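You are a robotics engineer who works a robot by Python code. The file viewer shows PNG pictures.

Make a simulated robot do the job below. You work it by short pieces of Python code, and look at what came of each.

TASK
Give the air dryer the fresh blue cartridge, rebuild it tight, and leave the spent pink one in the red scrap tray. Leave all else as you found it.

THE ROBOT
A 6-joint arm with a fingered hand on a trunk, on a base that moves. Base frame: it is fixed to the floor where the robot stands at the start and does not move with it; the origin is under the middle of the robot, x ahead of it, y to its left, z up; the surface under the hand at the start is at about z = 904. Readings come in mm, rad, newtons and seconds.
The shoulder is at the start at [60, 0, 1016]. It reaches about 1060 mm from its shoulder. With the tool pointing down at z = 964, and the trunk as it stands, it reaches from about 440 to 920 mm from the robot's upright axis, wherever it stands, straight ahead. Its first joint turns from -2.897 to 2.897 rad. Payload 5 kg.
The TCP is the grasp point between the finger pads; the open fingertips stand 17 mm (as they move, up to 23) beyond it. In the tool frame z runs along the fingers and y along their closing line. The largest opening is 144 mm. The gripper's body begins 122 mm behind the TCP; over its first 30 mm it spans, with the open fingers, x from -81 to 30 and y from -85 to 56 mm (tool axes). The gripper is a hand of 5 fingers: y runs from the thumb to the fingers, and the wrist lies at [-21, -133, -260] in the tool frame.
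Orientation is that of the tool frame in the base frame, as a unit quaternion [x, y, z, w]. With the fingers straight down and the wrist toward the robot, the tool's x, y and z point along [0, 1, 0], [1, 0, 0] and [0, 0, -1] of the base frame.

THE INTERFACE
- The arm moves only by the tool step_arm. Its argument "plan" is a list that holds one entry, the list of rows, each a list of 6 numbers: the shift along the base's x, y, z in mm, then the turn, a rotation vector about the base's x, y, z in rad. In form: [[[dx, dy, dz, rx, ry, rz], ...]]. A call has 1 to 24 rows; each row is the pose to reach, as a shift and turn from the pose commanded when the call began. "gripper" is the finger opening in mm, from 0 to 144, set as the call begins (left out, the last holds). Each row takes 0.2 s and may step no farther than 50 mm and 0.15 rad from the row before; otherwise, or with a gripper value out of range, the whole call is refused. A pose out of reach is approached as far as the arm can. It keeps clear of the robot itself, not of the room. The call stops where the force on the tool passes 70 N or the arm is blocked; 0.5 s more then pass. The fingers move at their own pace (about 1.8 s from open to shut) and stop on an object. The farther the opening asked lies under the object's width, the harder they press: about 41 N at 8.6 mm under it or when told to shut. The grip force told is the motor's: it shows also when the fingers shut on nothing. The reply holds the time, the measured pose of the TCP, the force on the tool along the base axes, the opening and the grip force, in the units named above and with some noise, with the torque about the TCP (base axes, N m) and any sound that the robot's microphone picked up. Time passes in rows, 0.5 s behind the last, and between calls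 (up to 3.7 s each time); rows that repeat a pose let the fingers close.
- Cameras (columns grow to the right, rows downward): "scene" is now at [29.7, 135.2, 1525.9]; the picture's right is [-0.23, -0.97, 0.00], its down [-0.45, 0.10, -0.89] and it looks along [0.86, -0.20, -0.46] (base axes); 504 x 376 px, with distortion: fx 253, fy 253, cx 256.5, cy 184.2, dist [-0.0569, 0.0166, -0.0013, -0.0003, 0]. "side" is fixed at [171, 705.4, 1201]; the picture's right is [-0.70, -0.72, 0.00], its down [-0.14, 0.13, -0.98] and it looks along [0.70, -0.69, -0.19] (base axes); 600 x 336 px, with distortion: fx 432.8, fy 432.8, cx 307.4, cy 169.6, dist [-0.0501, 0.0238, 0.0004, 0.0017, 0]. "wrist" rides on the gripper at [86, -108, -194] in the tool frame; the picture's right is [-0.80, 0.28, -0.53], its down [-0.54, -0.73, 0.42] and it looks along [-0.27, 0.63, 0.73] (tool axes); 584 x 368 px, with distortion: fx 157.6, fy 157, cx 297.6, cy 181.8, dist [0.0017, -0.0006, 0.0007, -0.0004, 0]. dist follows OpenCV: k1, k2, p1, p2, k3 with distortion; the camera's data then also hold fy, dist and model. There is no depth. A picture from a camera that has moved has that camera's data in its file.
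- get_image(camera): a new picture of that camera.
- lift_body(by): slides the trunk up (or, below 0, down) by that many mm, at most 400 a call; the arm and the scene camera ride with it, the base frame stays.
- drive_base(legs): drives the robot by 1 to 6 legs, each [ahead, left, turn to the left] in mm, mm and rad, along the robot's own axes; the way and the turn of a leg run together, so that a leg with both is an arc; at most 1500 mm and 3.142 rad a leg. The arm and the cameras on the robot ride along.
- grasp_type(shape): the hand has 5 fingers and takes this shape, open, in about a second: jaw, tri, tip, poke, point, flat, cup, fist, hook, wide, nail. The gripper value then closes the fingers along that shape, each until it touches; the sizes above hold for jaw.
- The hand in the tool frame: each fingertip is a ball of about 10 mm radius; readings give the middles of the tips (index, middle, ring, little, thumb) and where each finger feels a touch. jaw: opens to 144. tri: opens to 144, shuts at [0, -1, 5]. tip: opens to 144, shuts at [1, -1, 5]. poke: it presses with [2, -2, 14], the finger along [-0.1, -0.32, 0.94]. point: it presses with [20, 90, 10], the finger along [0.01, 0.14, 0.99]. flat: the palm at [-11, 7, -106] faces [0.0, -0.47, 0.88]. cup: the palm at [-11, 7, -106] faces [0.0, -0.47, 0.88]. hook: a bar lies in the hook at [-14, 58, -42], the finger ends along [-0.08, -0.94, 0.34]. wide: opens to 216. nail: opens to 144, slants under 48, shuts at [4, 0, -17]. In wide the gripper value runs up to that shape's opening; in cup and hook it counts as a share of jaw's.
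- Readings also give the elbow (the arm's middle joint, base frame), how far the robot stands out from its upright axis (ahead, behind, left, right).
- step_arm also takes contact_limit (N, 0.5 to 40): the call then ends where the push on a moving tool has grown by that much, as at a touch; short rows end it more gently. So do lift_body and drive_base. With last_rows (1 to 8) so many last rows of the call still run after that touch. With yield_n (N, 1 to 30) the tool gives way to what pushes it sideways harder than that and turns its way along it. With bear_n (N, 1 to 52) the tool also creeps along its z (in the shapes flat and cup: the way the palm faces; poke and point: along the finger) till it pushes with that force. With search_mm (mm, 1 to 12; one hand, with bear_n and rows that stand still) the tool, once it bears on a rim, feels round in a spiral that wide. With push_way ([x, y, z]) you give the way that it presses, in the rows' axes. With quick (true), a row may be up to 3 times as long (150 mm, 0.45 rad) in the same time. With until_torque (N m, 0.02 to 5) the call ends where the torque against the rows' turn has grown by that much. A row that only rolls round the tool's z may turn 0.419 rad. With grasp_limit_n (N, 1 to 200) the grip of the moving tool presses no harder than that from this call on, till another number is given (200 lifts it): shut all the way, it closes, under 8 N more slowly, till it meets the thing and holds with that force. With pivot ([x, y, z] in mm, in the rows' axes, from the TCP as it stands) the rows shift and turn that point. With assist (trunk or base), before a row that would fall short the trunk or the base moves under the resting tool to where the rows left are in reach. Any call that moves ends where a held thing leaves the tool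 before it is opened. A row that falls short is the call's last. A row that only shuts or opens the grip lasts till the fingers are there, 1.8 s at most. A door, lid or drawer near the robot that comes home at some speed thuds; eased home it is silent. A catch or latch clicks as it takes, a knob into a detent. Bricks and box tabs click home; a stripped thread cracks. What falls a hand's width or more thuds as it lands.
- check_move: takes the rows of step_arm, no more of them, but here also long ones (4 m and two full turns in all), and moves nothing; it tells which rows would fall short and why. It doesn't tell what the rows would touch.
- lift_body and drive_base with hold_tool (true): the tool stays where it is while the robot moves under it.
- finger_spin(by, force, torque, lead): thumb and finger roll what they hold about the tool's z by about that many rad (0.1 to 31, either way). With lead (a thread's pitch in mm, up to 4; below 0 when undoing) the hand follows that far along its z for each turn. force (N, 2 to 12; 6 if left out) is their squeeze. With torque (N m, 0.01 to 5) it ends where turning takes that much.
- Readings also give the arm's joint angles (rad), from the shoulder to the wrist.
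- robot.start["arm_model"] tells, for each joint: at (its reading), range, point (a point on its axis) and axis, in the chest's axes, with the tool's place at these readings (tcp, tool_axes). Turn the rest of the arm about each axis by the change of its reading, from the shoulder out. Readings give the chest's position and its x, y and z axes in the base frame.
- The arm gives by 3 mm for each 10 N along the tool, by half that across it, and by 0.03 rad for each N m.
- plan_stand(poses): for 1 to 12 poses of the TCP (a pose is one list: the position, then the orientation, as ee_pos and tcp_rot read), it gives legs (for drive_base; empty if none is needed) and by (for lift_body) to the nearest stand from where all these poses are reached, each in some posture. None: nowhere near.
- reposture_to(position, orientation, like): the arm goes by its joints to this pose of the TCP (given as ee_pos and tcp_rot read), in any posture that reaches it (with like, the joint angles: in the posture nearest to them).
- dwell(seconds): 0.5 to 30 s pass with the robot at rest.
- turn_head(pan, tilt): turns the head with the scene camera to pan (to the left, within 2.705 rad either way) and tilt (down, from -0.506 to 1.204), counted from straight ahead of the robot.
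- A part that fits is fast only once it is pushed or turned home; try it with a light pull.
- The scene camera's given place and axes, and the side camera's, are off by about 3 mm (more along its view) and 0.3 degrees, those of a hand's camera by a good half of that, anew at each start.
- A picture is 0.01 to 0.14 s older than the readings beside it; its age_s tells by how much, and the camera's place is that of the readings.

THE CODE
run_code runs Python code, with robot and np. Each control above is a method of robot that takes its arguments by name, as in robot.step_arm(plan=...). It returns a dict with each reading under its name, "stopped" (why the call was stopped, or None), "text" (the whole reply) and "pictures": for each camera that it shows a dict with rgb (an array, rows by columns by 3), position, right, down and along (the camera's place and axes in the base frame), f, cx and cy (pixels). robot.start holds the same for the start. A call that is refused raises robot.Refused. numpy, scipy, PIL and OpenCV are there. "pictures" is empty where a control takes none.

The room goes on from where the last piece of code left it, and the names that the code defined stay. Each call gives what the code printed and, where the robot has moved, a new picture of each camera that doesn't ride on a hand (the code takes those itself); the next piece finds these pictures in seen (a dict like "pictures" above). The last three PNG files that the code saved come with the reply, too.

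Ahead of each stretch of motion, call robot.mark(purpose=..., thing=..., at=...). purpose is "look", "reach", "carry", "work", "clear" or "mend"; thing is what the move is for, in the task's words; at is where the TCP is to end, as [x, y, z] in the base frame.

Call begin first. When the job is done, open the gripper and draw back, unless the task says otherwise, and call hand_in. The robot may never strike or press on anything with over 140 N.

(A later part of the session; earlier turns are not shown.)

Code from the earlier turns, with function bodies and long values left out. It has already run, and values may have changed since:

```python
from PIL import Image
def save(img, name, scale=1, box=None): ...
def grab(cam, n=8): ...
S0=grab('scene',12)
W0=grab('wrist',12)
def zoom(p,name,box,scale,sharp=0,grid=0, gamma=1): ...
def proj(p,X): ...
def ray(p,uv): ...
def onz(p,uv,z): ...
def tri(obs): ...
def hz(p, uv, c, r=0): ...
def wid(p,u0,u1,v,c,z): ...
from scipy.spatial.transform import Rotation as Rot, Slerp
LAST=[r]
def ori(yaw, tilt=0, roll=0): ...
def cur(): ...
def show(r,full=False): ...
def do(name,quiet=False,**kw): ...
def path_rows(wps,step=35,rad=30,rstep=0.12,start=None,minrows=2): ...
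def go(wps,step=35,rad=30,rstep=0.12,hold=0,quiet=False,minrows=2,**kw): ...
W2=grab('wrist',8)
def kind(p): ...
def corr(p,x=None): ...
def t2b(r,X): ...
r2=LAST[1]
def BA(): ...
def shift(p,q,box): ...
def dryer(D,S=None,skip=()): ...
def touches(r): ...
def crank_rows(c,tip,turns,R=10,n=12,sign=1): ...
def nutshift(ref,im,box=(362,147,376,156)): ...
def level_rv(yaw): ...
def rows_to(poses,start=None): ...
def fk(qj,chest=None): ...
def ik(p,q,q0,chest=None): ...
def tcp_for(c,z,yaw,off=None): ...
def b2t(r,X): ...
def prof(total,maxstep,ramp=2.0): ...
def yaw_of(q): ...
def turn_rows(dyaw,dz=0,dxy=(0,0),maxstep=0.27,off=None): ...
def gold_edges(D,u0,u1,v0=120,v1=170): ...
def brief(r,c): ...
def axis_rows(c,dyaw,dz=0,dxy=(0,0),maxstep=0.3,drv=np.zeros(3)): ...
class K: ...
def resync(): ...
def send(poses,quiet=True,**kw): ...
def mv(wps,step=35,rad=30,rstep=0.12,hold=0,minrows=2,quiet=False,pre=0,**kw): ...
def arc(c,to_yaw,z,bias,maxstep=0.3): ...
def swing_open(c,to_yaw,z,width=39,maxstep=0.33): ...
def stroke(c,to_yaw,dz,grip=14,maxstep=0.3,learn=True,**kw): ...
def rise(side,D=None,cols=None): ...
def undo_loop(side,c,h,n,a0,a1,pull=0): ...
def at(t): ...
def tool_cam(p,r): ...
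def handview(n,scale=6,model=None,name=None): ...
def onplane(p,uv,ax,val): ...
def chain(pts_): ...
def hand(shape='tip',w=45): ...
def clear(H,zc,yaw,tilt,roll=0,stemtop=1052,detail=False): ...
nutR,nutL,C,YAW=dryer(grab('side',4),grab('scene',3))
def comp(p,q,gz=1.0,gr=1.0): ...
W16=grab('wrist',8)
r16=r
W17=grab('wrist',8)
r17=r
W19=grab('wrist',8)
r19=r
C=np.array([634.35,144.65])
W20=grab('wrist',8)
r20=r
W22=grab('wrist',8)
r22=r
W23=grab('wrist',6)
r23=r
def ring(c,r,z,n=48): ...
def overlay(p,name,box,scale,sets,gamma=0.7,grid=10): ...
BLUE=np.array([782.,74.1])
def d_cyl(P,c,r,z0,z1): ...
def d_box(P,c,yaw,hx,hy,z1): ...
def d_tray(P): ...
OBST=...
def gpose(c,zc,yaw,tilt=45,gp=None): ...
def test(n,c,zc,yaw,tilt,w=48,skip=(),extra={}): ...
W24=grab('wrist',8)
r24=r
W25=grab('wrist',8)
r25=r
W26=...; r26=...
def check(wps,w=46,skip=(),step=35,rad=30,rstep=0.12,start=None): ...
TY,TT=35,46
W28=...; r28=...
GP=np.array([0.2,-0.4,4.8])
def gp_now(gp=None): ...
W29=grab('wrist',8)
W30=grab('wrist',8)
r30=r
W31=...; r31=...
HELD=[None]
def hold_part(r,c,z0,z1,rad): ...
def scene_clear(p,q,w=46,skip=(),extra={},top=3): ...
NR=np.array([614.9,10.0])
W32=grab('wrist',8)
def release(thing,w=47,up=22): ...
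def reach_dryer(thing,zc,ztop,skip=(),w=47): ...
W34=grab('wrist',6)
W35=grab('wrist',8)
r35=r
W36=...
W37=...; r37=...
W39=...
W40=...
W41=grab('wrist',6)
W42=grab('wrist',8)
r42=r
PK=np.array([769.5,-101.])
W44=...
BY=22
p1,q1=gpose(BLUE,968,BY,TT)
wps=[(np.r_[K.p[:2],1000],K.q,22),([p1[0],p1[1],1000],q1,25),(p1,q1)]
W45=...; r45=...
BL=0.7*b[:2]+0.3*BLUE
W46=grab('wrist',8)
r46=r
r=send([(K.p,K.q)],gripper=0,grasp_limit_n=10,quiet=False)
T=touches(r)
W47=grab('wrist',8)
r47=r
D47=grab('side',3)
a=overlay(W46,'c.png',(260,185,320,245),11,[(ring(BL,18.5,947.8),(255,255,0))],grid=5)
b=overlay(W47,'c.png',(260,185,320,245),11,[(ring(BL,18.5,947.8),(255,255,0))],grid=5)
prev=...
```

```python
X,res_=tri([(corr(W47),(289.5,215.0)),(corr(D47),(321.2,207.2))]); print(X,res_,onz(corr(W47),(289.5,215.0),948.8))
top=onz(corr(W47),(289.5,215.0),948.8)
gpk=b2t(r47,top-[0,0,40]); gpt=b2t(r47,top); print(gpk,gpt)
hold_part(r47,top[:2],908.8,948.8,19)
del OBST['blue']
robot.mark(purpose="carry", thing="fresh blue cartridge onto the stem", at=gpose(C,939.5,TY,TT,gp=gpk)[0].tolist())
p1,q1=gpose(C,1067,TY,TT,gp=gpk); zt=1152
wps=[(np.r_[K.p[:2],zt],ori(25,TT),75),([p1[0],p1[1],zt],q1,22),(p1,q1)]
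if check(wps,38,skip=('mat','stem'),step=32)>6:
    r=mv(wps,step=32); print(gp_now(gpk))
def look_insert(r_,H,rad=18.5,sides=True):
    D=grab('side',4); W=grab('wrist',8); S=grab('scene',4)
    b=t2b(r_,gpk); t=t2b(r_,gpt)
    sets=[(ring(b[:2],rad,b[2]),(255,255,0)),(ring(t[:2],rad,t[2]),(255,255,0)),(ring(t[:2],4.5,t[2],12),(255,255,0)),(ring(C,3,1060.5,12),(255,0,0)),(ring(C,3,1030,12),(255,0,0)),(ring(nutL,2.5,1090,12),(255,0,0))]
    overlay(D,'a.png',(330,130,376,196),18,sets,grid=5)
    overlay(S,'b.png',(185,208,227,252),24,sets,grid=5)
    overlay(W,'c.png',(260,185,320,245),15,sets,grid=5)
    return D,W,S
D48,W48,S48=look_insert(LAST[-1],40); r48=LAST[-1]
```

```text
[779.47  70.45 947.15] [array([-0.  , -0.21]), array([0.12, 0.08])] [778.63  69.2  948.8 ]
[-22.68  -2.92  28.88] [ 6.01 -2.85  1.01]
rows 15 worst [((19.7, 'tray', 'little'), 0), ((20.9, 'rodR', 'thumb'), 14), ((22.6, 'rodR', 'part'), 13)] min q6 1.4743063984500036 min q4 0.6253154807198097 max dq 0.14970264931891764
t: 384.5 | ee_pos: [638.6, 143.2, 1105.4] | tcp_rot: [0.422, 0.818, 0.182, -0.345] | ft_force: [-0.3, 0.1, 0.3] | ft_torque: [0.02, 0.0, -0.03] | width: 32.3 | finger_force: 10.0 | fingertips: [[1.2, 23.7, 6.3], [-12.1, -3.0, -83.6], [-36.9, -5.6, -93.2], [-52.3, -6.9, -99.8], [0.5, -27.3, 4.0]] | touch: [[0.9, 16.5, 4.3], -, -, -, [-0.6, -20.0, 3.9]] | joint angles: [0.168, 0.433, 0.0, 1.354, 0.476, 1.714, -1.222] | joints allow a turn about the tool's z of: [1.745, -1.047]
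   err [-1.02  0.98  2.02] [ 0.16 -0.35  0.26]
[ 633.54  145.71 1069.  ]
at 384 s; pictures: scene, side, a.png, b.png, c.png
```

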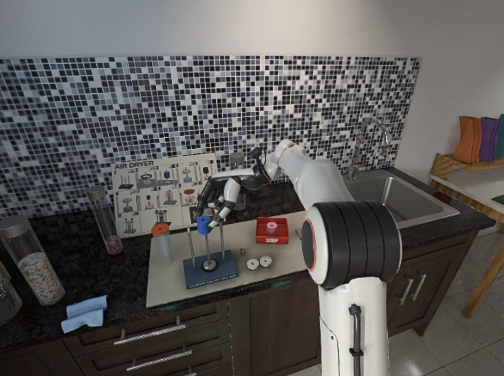

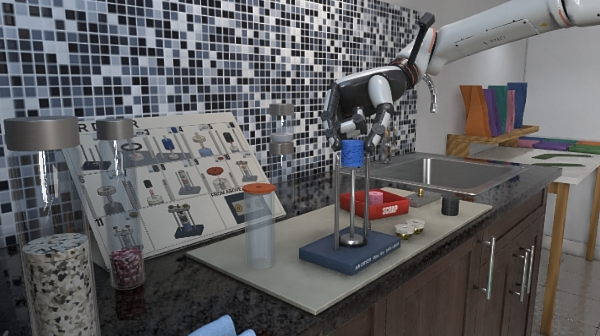

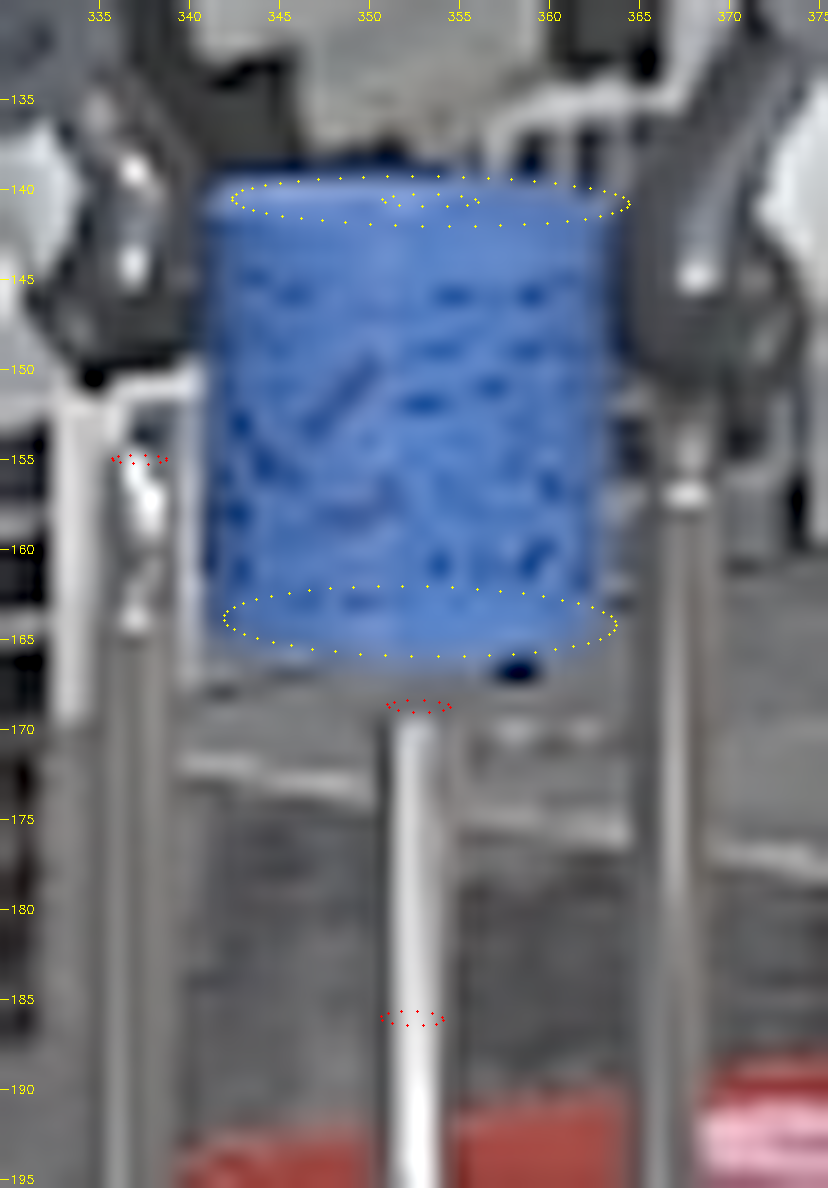

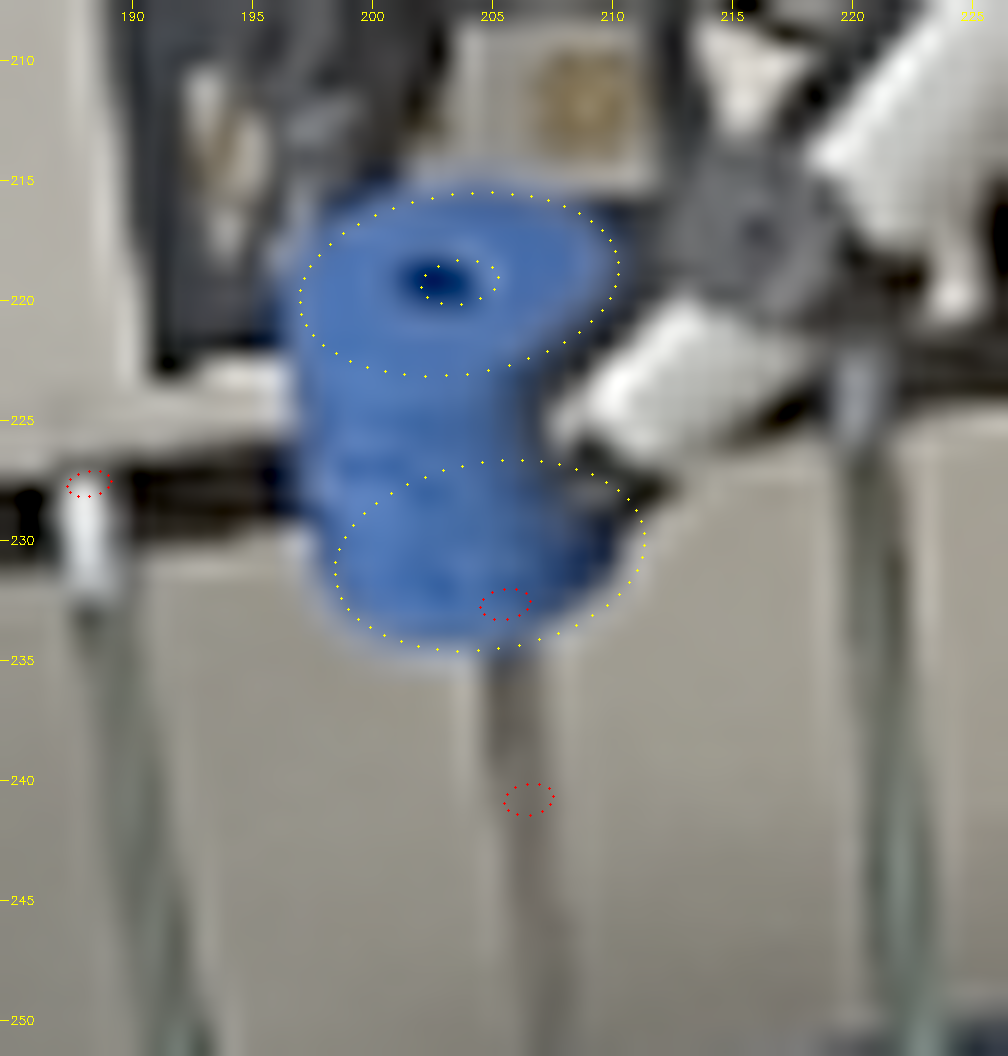

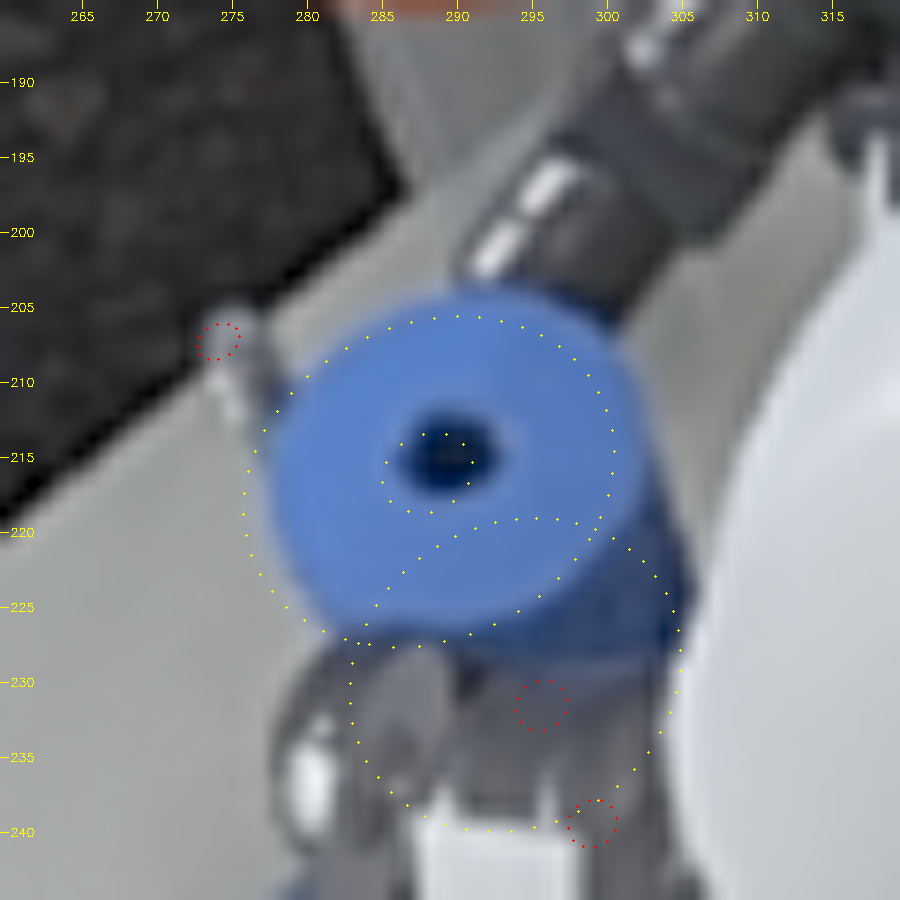

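```python
for W,rr in [(W0,robot.start),(W2,r2),(W16,r16),(W20,r20),(W30,r30),(W35,r35),(W42,r42),(W45,r45),(W46,r46),(W47,r47),(W48,r48)]:
    q=Rot.from_quat(rr['tcp_rot']); print(b2t(rr,W['position']),q.inv().apply(W['along'])*100,q.inv().apply(W['right'])*100)
for i in range(4):
    g=robot.get_image(camera='wrist'); print(g['pictures']['wrist']['position'],g['pictures']['wrist']['along']*100,g['text'],g['taken'])
print(D48['position'],S48['position'],S48['along']*100,S0['position'],S0['along']*100)
```

```text
[  85.4 -107.8 -194.7] [-26.91  62.54  73.24] [-79.68  28.25 -53.41]
[  85.95 -109.85 -193.48] [-26.64  62.75  73.17] [-79.72  28.34 -53.32]
[  85.19 -110.06 -195.22] [-26.73  62.63  73.24] [-79.77  28.24 -53.28]
[  86.05 -108.   -195.52] [-26.85  62.6   73.22] [-79.68  28.29 -53.41]
[  86.51 -108.95 -193.21] [-26.81  62.42  73.38] [-79.66  28.46 -53.32]
[  86.05 -109.36 -193.33] [-26.64  62.74  73.17] [-79.63  28.44 -53.38]
[  84.9  -111.02 -193.4 ] [-26.84  62.77  73.08] [-79.46  28.47 -53.64]
[  85.09 -110.82 -195.47] [-26.84  62.65  73.17] [-79.79  28.09 -53.33]
[  86.51 -109.6  -193.55] [-26.94  62.7   73.1 ] [-79.67  28.14 -53.5 ]
[  86.71 -109.52 -193.48] [-27.    62.67  73.1 ] [-79.63  28.15 -53.54]
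[  85.28 -107.13 -194.72] [-26.97  62.57  73.19] [-79.69  28.17 -53.43]
[ 596.6   14.8 1301.4] [ 31.93  64.01 -69.87] taken 
[ 596.6   14.8 1301.4] [ 31.93  64.01 -69.87] taken 
[ 596.6   14.8 1301.4] [ 31.93  64.01 -69.87] taken 
[ 596.6   14.8 1301.4] [ 31.93  64.01 -69.87] taken 
[ 171.   705.4 1201. ] [  31.   135.5 1525.9] [ 86.43 -20.25 -46.03] [  29.7  135.2 1525.9] [ 86.47 -20.25 -45.96]
at 384 s; pictures: none, as the robot has not moved
```

```python
def camR(W):
    M=np.array([W['right'],W['down'],W['along']]).T; U,_,Vt=np.linalg.svd(M); return Rot.from_matrix(U@Vt)
prs=[(W0,robot.start),(W2,r2),(W16,r16),(W17,r17),(W19,r19),(W20,r20),(W22,r22),(W23,r23),(W24,r24),(W25,r25),(W26,r26),(W28,r28),(W30,r30),(W31,r31),(W35,r35),(W37,r37),(W42,r42),(W45,r45),(W47,r47),(W48,r48)]
MQ=Rot.concatenate([Rot.from_quat(rr['tcp_rot']).inv()*camR(W) for W,rr in prs]).mean()
MP=np.mean([b2t(rr,W['position']) for W,rr in prs],0); print(MP)
def tcp_cam(W=None):
    W=W or robot.get_image(camera='wrist')['pictures']['wrist']
    q=camR(W)*MQ.inv(); return W['position']-q.apply(MP),q
seq=[(W19,(635.05,144.94,1092)),(W20,(635.14,144.38,1053.06)),(W22,(635.14,144.38,1228.06)),(W24,(635.11,144.62,1080)),(W25,(635.22,146.04,1054.36)),(W26,(635.22,146.04,1092.36)),
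(W28,(636.99,142.11,1078.47)),(W29,(637.32,140.44,1035.53)),(W30,(637.32,140.44,1035.53)),(W31,(637.32,140.44,1079.53)),(W32,(616.79,7.43,938.34)),(W34,(637.18,141.67,1020.18)),(W36,(632.74,-210.13,948.41)),(W37,(637.58,142.27,987.74)),(W39,(637.58,142.27,1005.74)),(W40,(616.93,-36.72,939.39)),(W41,(637.58,141.17,975.8)),(W42,(637.58,141.17,975.8)),(W44,(769.85,-98.9,961.31)),(W45,(783.72,70.92,971.19)),(W46,(782.53,66.07,942.38)),(W48,K.p)]
for W,c in seq:
    lg=min(K.log,key=lambda l:np.linalg.norm(l[0]-c)); print(np.array(c),'cam-cmd',tcp_cam(W)[0]-c,'meas-cmd',lg[1])
```

```text
[  85.94 -109.06 -193.97]
[ 635.05  144.94 1092.  ] cam-cmd [0.64 1.59 0.19] meas-cmd [-0.05  0.56 -0.1 ]
[ 635.14  144.38 1053.06] cam-cmd [ 1.17  0.54 -0.3 ] meas-cmd [ 0.16  0.22 -1.86]
[ 635.14  144.38 1228.06] cam-cmd [ 1.82 -0.35 -0.32] meas-cmd [ 1.36 -1.08 -0.96]
[ 635.11  144.62 1080.  ] cam-cmd [ 0.59 -1.68 -0.86] meas-cmd [-0.11 -1.42 -0.1 ]
[ 635.22  146.04 1054.36] cam-cmd [ 1.33 -0.64 -2.  ] meas-cmd [ 1.18 -2.44 -0.26]
[ 635.22  146.04 1092.36] cam-cmd [ 0.66 -0.73 -0.04] meas-cmd [ 0.78 -0.84  0.04]
[ 636.99  142.11 1078.47] cam-cmd [-0.69  1.77  1.55] meas-cmd [-0.59  1.49  0.83]
[ 637.32  140.44 1035.53] cam-cmd [0.23 1.36 2.28] meas-cmd [-0.62  1.46  0.77]
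[ 637.32  140.44 1035.53] cam-cmd [-0.91  1.71 -0.2 ] meas-cmd [-0.62  1.46  0.77]
[ 637.32  140.44 1079.53] cam-cmd [-1.12  0.62  0.23] meas-cmd [ 0.48  0.56 -0.13]
[616.79   7.43 938.34] cam-cmd [-0.31  0.85  0.47] meas-cmd [-0.39  2.27  0.56]
[ 637.18  141.67 1020.18] cam-cmd [ 0.04 -0.59 -1.46] meas-cmd [ 0.42 -1.17 -1.38]
[ 632.74 -210.13  948.41] cam-cmd [ 0.9  -0.97 -0.8 ] meas-cmd [-0.44 -0.37 -1.91]
[637.58 142.27 987.74] cam-cmd [-0.26  0.16  0.24] meas-cmd [-0.28 -0.57  1.16]
[ 637.58  142.27 1005.74] cam-cmd [-0.08 -0.74  1.07] meas-cmd [-1.08 -0.37  1.06]
[616.93 -36.72 939.39] cam-cmd [-1.28 -0.64 -0.51] meas-cmd [-1.73 -0.98 -0.59]
[637.58 141.17 975.8 ] cam-cmd [-0.77  0.22 -0.34] meas-cmd [-1.98 -0.17 -0.4 ]
[637.58 141.17 975.8 ] cam-cmd [-1.34 -0.28 -0.21] meas-cmd [-1.98 -0.17 -0.4 ]
[769.85 -98.9  961.31] cam-cmd [ 0.35 -0.64 -0.3 ] meas-cmd [-0.15 -0.4  -0.41]
[783.72  70.92 971.19] cam-cmd [0.03 0.84 1.44] meas-cmd [0.98 3.08 1.01]
[782.53  66.07 942.38] cam-cmd [-0.   -0.54  3.25] meas-cmd [ 0.47 -0.67  3.22]
[ 639.62  142.22 1103.38] cam-cmd [1.13 0.93 1.85] meas-cmd [-1.02  0.98  2.02]
at 384 s; pictures: none, as the robot has not moved
```

```python
def blob(p,uv,rad=4,dark=True):
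    a=p['f32'].mean(2); x,y=uv
    for it in range(3):
        x0,y0=int(round(x)),int(round(y)); yy,xx=np.mgrid[y0-rad-1:y0+rad+2,x0-rad-1:x0+rad+2]; s=a[yy,xx]
        d=np.hypot(xx-x,yy-y); bg=np.median(s[(d>rad-0.7)&(d<rad+0.7)]); w=np.clip(bg-s,0,None)*(d<=rad); w=np.clip(w-0.15*w.max(),0,0.6*w.max())
        x,y=(w*xx).sum()/w.sum(),(w*yy).sum()/w.sum()
    return np.array([x,y])
hw=blob(W48,(289.5,215),5); hs=blob(S48,(202.6,219.2),3); print(hw,hs)
X,rs=tri([(corr(W48),hw-[0.4,-0.2]),(corr(S48),hs+[0.1,0]),(corr(D48),(352.3,140.6))]); print(X,rs,X[:2]-C)
print(onz(corr(W48),hw,1108.6)[:2]-C)
def edges_row(p,v,u0,u1,f):
    g=f(p['f32'][v-1:v+2,u0:u1]).mean(0); th=np.median(g[len(g)//2-4:len(g)//2+4])/2; k=np.where(g>th)[0]; i,j=k[0],k[-1]
    return u0+i-(g[i]-th)/(g[i]-g[i-1]), u0+j+(g[j]-th)/(g[j]-g[j+1])
blueness=lambda a:(a[...,2]-a[...,0])/(a[...,2]+a[...,0]+10)
for v in (143,148,153,158,162): e=edges_row(D48,v,336,369,blueness); print(v,e,np.mean(e),proj(corr(D48),[np.r_[C,1069+(164-v)*1.69]])[0])
for v in (229,230,231): e=edges_row(S48,v,194,215,blueness); print(v,e,np.mean(e),proj(corr(S48),[np.r_[C,1069]])[0])
```

```text
[289.54 214.86] [202.73 219.38]
[ 635.24  146.89 1108.27] [array([-0.59, -0.12]), array([ 0.32, -0.23]), array([-0.26,  0.43])] [0.89 2.24]
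[1.98 1.05]
143 (np.float64(340.33643501996994), np.float64(364.3858288228512)) 352.36113192141056 [353.25 143.18]
148 (np.float64(340.1203711628914), np.float64(364.5996552705765)) 352.36001321673393 [353.16 148.13]
153 (np.float64(340.97968654707074), np.float64(363.7583872079849)) 352.36903687752783 [353.06 153.06]
158 (np.float64(340.856444478035), np.float64(363.08794694393873)) 351.97219571098685 [352.96 157.96]
162 (np.float64(340.93530359119177), np.float64(362.9868205189705)) 351.96106205508113 [352.88 161.87]
229 (np.float64(197.00235050916672), np.float64(208.5368138551712)) 202.76958218216896 [205.27 230.33]
230 (np.float64(197.4826506972313), np.float64(209.3123406469822)) 203.39749567210674 [205.27 230.33]
231 (np.float64(197.9272265136242), np.float64(209.24529354274273)) 203.58626002818346 [205.27 230.33]
at 384 s; pictures: none, as the robot has not moved
```

```python
d=np.array([-0.3,-2.2])
r=send([(K.p+[*d,-z],K.q) for z in (2,4,6,8,10,12,15,19,23)],contact_limit=2,quiet=False)
print(gp_now(gpk))
D49,W49,S49=look_insert(LAST[-1],40)
```

```text
t: 386.6 | ee_pos: [639.0, 142.4, 1082.5] | tcp_rot: [0.422, 0.818, 0.181, -0.345] | ft_force: [0.2, 0.2, -0.8] | ft_torque: [0.0, 0.0, 0.04] | width: 32.3 | finger_force: 9.9 | fingertips: [[1.2, 23.7, 6.3], [-12.1, -3.0, -83.6], [-36.9, -5.6, -93.2], [-52.3, -6.9, -99.8], [0.5, -27.3, 4.0]] | touch: [[0.3, 17.2, 5.5], -, -, -, [0.1, -20.3, 3.7]] | joint angles: [0.171, 0.443, 0.0, 1.393, 0.496, 1.682, -1.251] | joints allow a turn about the tool's z of: [1.92, -1.047]
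[ 633.91  144.85 1046.1 ]
at 387 s; pictures: scene, side, a.png, b.png, c.png
```

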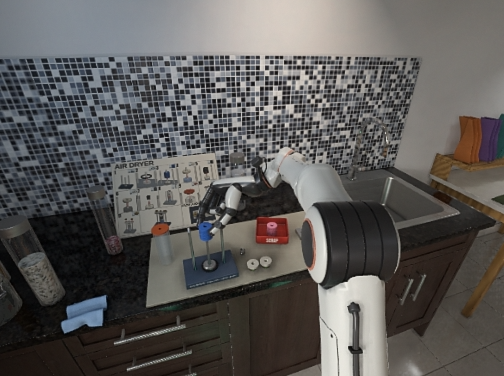

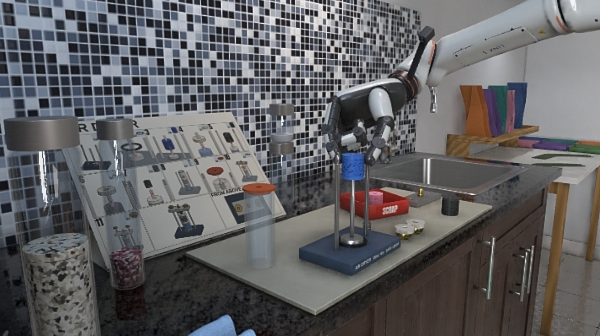

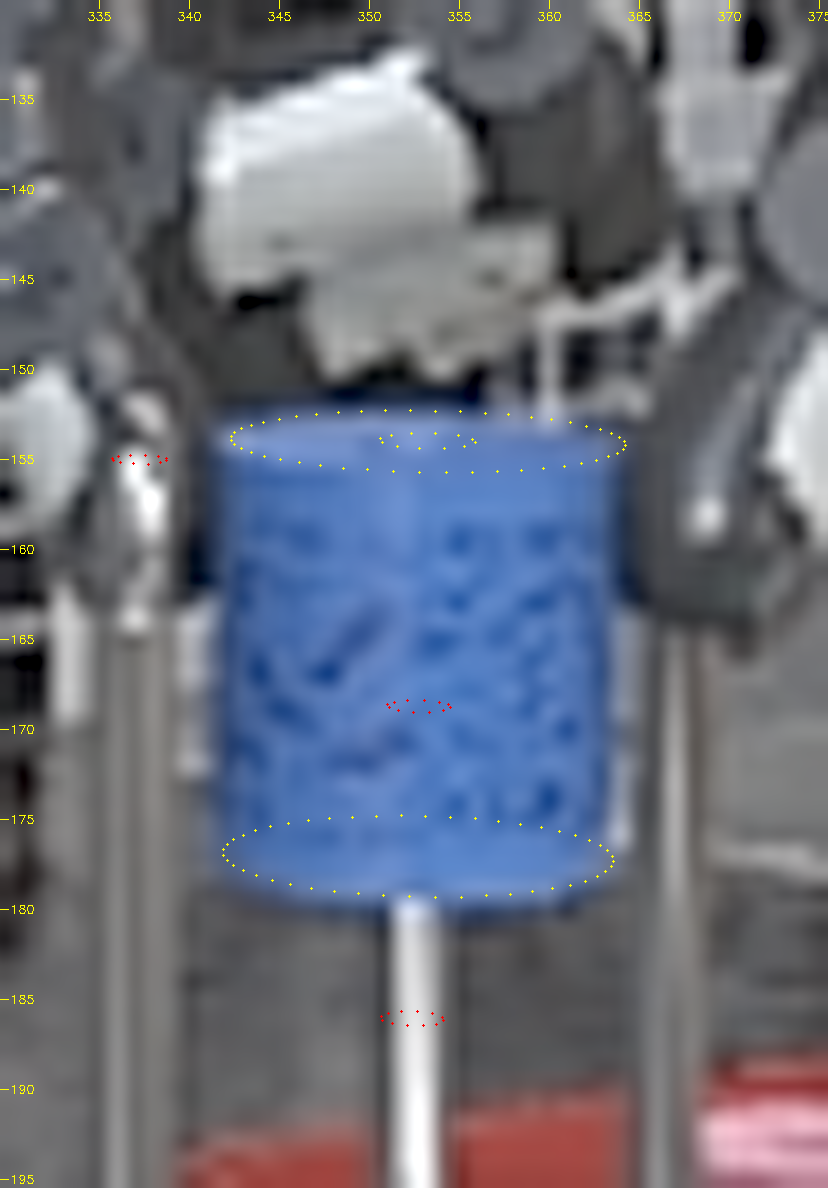

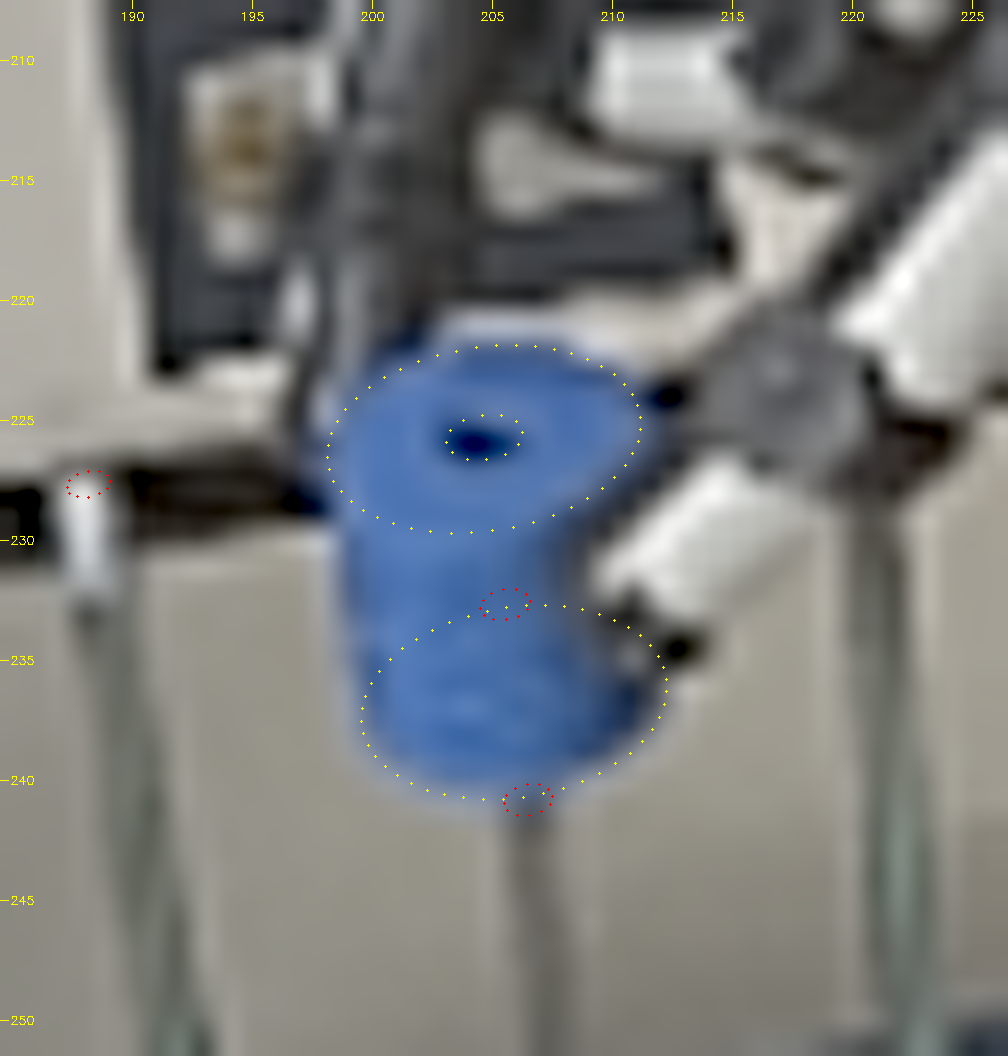

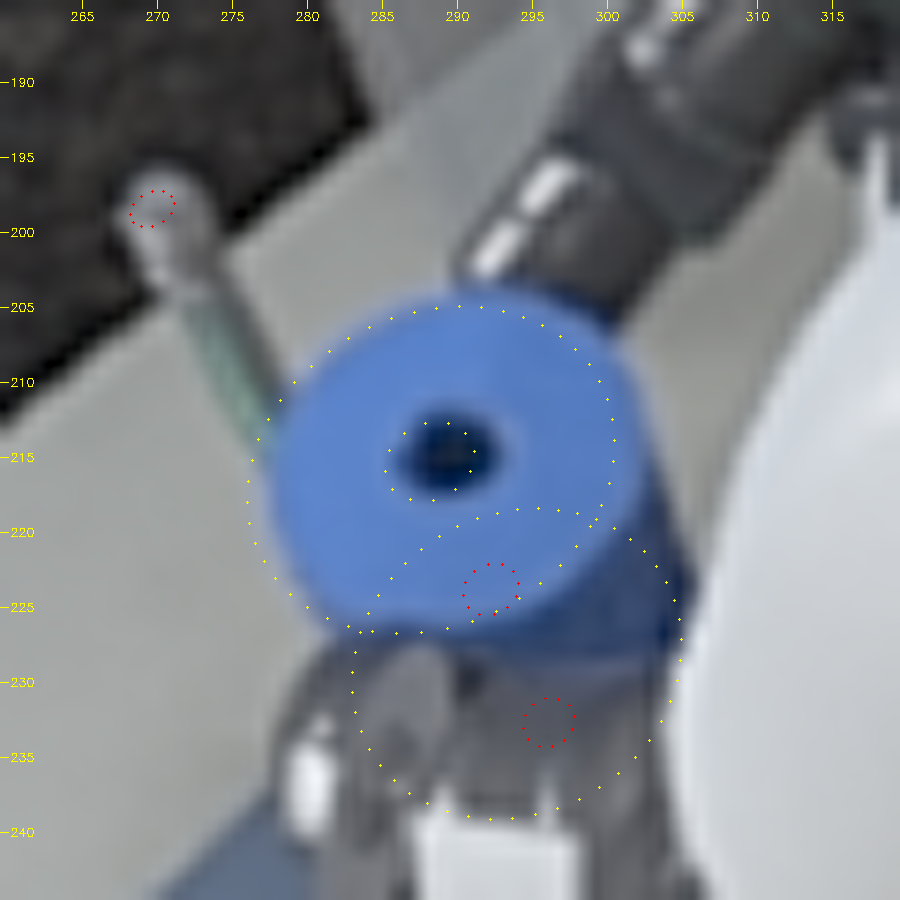

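```python
def slide_down(zbot,limit=2.5,step=14):
    dz=gp_now(gpk)[2]-(zbot+9)
    if dz>3:
        r=mv([(K.p+[0,0,-dz],K.q)],step=step,quiet=True); print(r['stopped'],r['ft_force'],gp_now(gpk))
    dz=gp_now(gpk)[2]-zbot
    r=send([(K.p+[0,0,-z],K.q) for z in np.linspace(2.5,dz+5,6)],contact_limit=limit); print(r['stopped'],r['ft_force'],gp_now(gpk))
    return r
r=slide_down(939)
D50=grab('side',3); W50=grab('wrist',6)
overlay(D50,'a.png',(315,180,395,255),12,[(ring(C,18.5,z),(255,255,0)) for z in (938.5,978.5)],grid=5)
overlay(W50,'c.png',(250,160,330,240),10,[],grid=5)
```

```text
None [-0.6, 0.8, -0.6] [633.81 143.65 946.7 ]
stopped in row 6: the force on the tool changed by as much as was asked; the commanded pose now lies on the row's line, as far along as the tool got [0.3, 0.7, 1.9] [634.31 144.05 939.1 ]
at 391 s; pictures: scene, side, a.png, c.png
```

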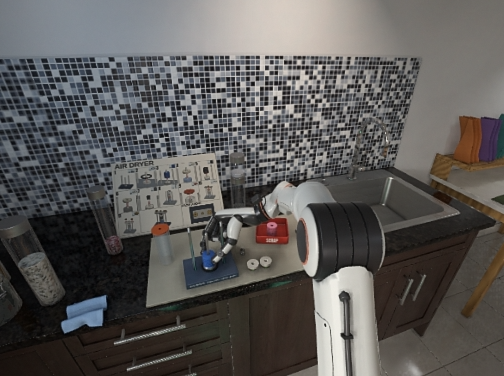

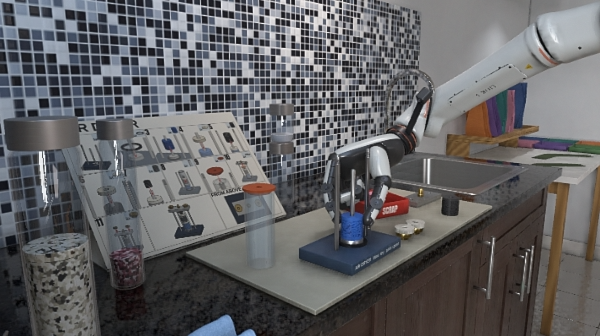

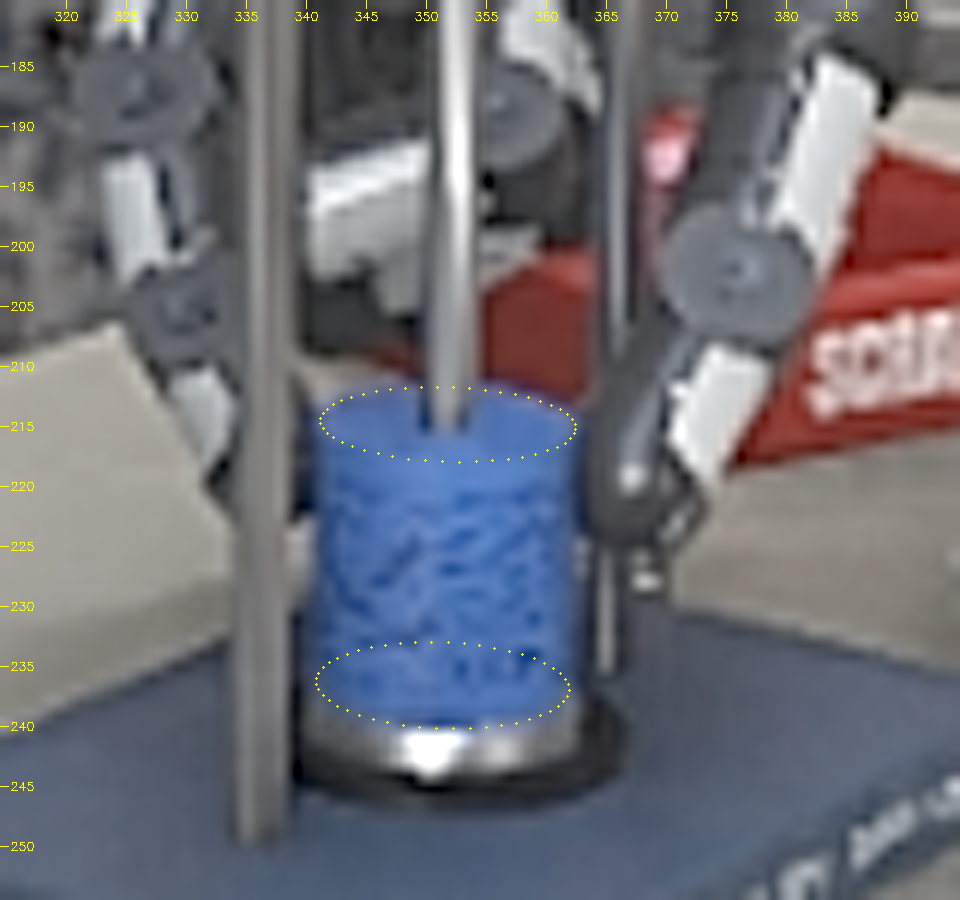

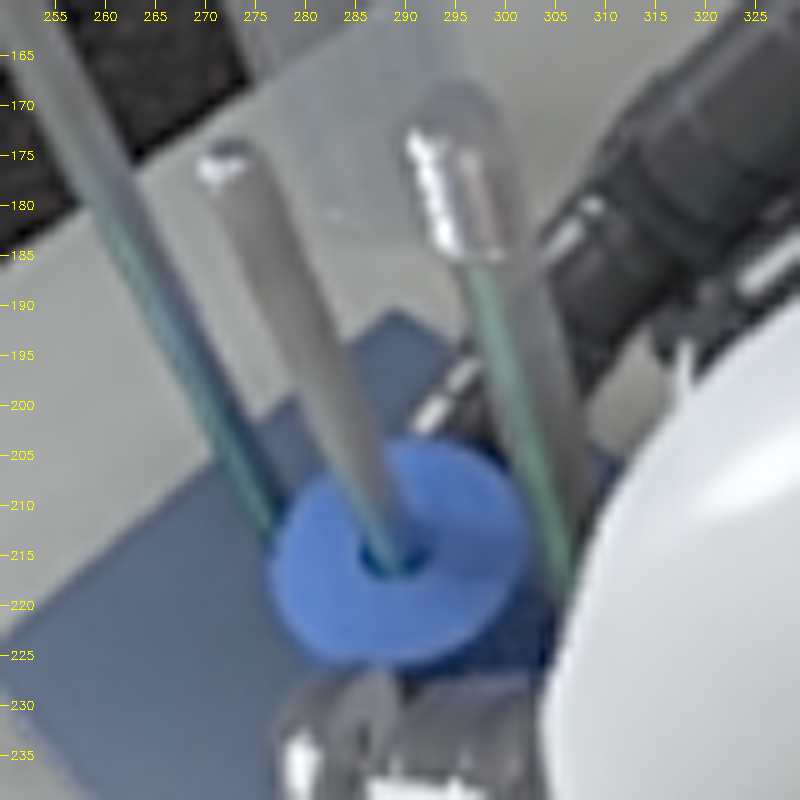

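```python
def leave_and_reach(thing_left,thing,c,zc,ztop,yaw,tilt,w=48,skip=(),wopen=47):
    HELD[0]=None
    robot.mark(purpose="clear", thing=thing_left, at=[K.p[0],K.p[1],1130])
    r=mv([(K.p+[0,0,16],K.q)],pre=1,step=10,gripper=wopen,quiet=True)
    p1,q1=gpose(c,ztop+15,yaw,tilt)
    robot.mark(purpose="reach", thing=thing, at=gpose(c,zc,yaw,tilt)[0].tolist())
    wps=[(np.r_[K.p[:2],1131],K.q,18),([p1[0],p1[1],1128],q1,min(60,0.4*np.linalg.norm(K.p[:2]-p1[:2]))),(p1,q1)]
    if check(wps,46,skip=skip,step=34)<7: return None
    r=mv(wps,step=34,quiet=True,gripper=w); print(r['stopped'],gp_now())
    return r
D1C=np.array([617.8,-32.4])
r=leave_and_reach("fresh blue cartridge","lower felt disc",D1C,927.3,930.3,10,TT,skip=('NL','mat'))
W51=grab('wrist',8); D51=grab('side',3); S51=grab('scene',3); r51=r
overlay(W51,'c.png',(255,185,325,255),12,[(ring(D1C,18.5,930.3),(255,255,0)),(ring(NR,18.5,930.3),(255,255,0))],grid=5)
overlay(D51,'a.png',(330,180,450,255),9,[(ring(D1C,18.5,930.3),(255,255,0)),(ring(NR,18.5,930.3),(255,255,0))],grid=5)
```

```text
rows 17 worst [((9.7, 'rodR', 'thumb'), 0), ((9.7, 'rodR', 'thumb'), 1), ((9.7, 'rodR', 'thumb'), 2)] min q6 1.3524436033487455 min q4 1.3210560950697499 max dq 0.06443129607132492
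None [618.48 -32.93 943.61]
at 396 s; pictures: scene, side, c.png, a.png
```

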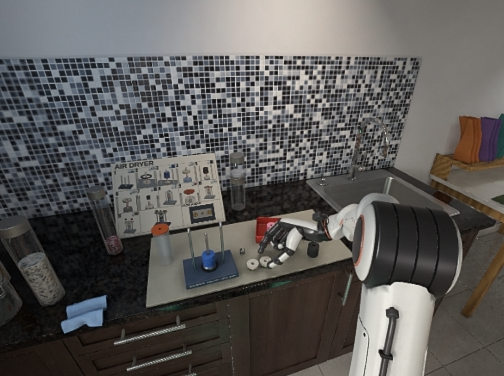

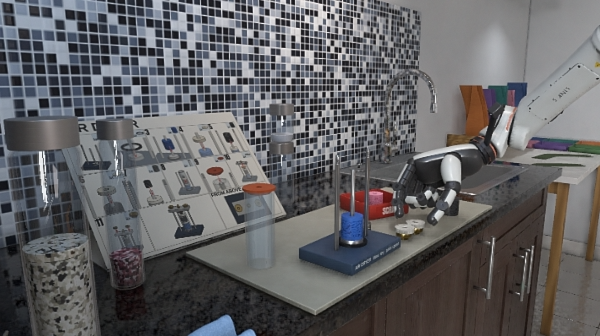

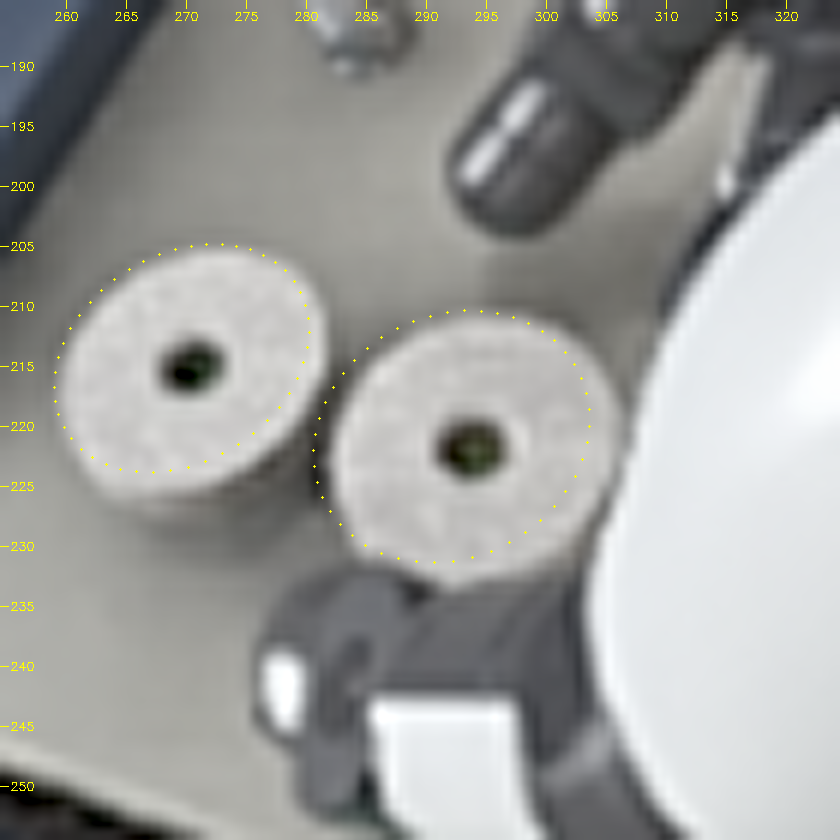

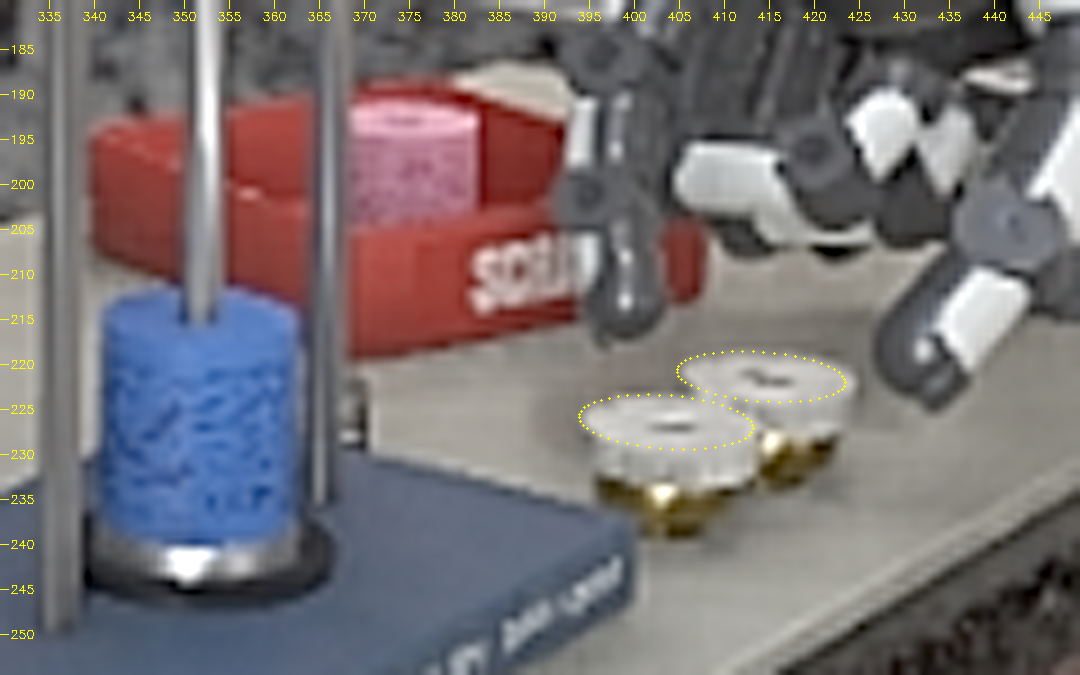

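```python
h1=blob(W51,(293.6,221.8),5); h2=blob(W51,(270.4,215.1),5)
X1,rs=tri([(corr(W51),h1),(corr(D51),(414.8,221.6))]); print(X1,rs,onz(corr(W51),h1,930.3))
X2,rs=tri([(corr(W51),h2),(corr(D51),(404.2,226.7))]); print(X2,rs,onz(corr(W51),h2,930.3))
def best_pose():
    p,q=cur(); pc,qc=tcp_cam(); return (p+pc)/2,Rot.concatenate([q,qc]).mean()
def comp2(p,q,g=0.4,gr=0.5):
    pm,qm=best_pose(); return np.array(p)-g*(pm-K.p),Rot.from_rotvec(-gr*(qm*K.q.inv()).as_rotvec())*q
print(best_pose()[0]-K.p)
D1C=0.5*(X1[:2]+np.array([617.8,-32.4])); D2C=0.5*(X2[:2]+np.array([614.7,10.2]))
r=mv([comp2(*gpose(D1C,927.0,10,TT))],step=6,contact_limit=3,quiet=True,gripper=46)
pb,qb=best_pose(); print(r['stopped'],pb+qb.apply(GP),D1C,r.get('touch'))
W52=grab('wrist',8); D52=grab('side',3)
overlay(W52,'c.png',(260,185,320,245),12,[],grid=5)
overlay(D52,'a.png',(385,195,450,245),14,[],grid=5)
```

```text
[617.38 -35.47 928.72] [array([ 0.  , -0.23]), array([0.15, 0.1 ])] [616.35 -36.41 930.3 ]
[614.11   8.07 929.03] [array([ 0.  , -0.15]), array([0.1 , 0.08])] [613.34   7.05 930.3 ]
[ 0.3  -1.65 -1.57]
None [618.23 -34.63 927.14] [617.59 -33.94] None
at 398 s; pictures: scene, side, c.png, a.png
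```

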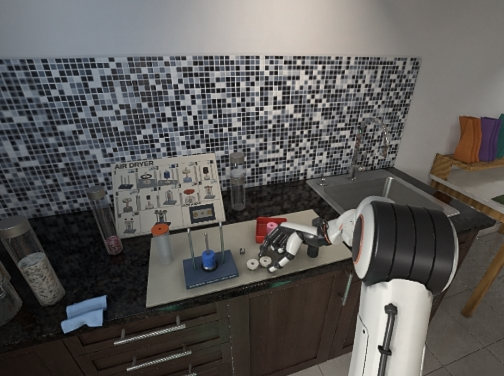

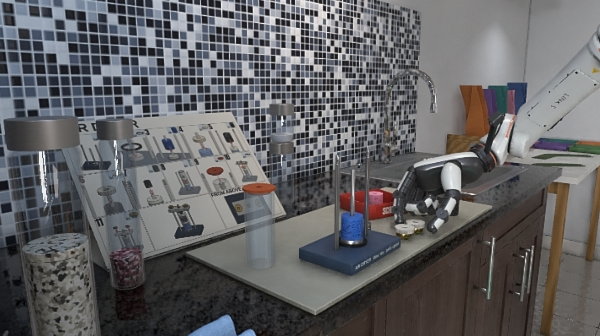

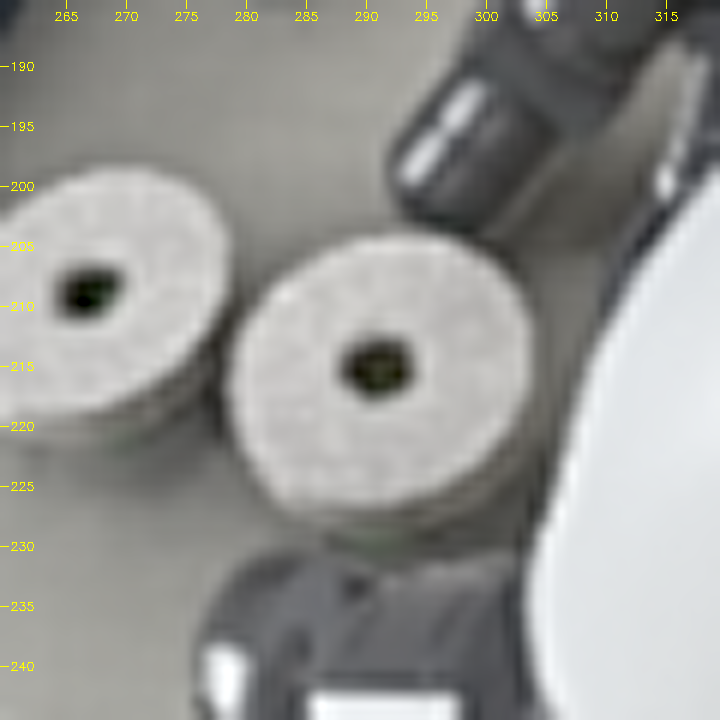

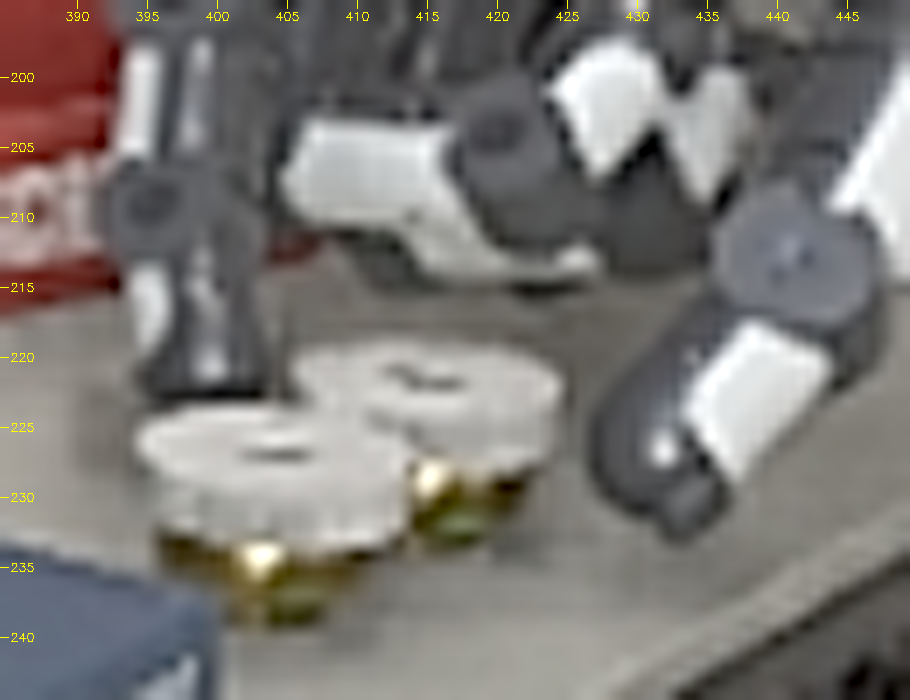

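```python
def tool_pt(W,uv,ztool_up):
    # point seen at uv whose height over the grip point is ztool_up (tool frame)
    pc,qc=tcp_cam(W); g=pc+qc.apply(GP); X=onz(corr(W),uv,g[2]+ztool_up); return qc.inv().apply(X-pc),qc
def take(H,above,rad,force,guess=(291,215)):
    global gpk,gpt
    r=send([(K.p,K.q)],gripper=0,grasp_limit_n=force); print(r['width'],r['finger_force'],r.get('touch'))
    W=grab('wrist',8); h=blob(W,guess,5); gpt,qc=tool_pt(W,h,above); gpk=gpt+qc.inv().apply([0,0,-H]); print('hole',h,gpt,gpk)
    t=t2b(r,gpt); hold_part(r,t[:2],t[2]-H,t[2],rad)
    T=touches(r); return (bool(T) and T[0] is not None and T[4] is not None),W
def to_stem(thing,zbot,skip=()):
    robot.mark(purpose="carry", thing=thing, at=gpose(C,zbot,TY,TT,gp=gpk)[0].tolist())
    p1,q1=gpose(C,1066,TY,TT,gp=gpk); zt=max(1131,gpose(C,1110,TY,TT,gp=gpk)[0][2])
    wps=[(np.r_[K.p[:2],zt],K.q,min(70,0.4*np.linalg.norm(K.p[:2]-p1[:2]))),([p1[0],p1[1],zt],q1,20),(p1,q1)]
    if check(wps,38,skip=('mat','stem')+skip,step=32)>3:
        r=mv(wps,step=32,quiet=True); print(r['stopped'],r['width'],r['finger_force'],gp_now(gpk)); return r
ok,W53=take(8,3.0,19,8)
if ok:
    r=to_stem("lower felt disc onto the stem",979,skip=('NL',))
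    D54,W54,S54=look_insert(LAST[-1],8)
```

```text
33.5 7.8 [[-1.1, 20.3, 3.3], None, None, None, [0.1, -18.7, 3.8]]
hole [291.59 214.67] [2.08 0.71 2.43] [-3.67  0.69  8.  ]
rows 16 worst [((5.2, 'NR', 'part'), 0), ((12.0, 'rodR', 'thumb'), 15), ((13.1, 'rodR', 'thumb'), 14)] min q6 1.3415571795712167 min q4 1.33509749480267 max dq 0.058248646585217
None 32.9 7.7 [ 634.09  143.84 1066.42]
at 403 s; pictures: scene, side, a.png, b.png, c.png
```

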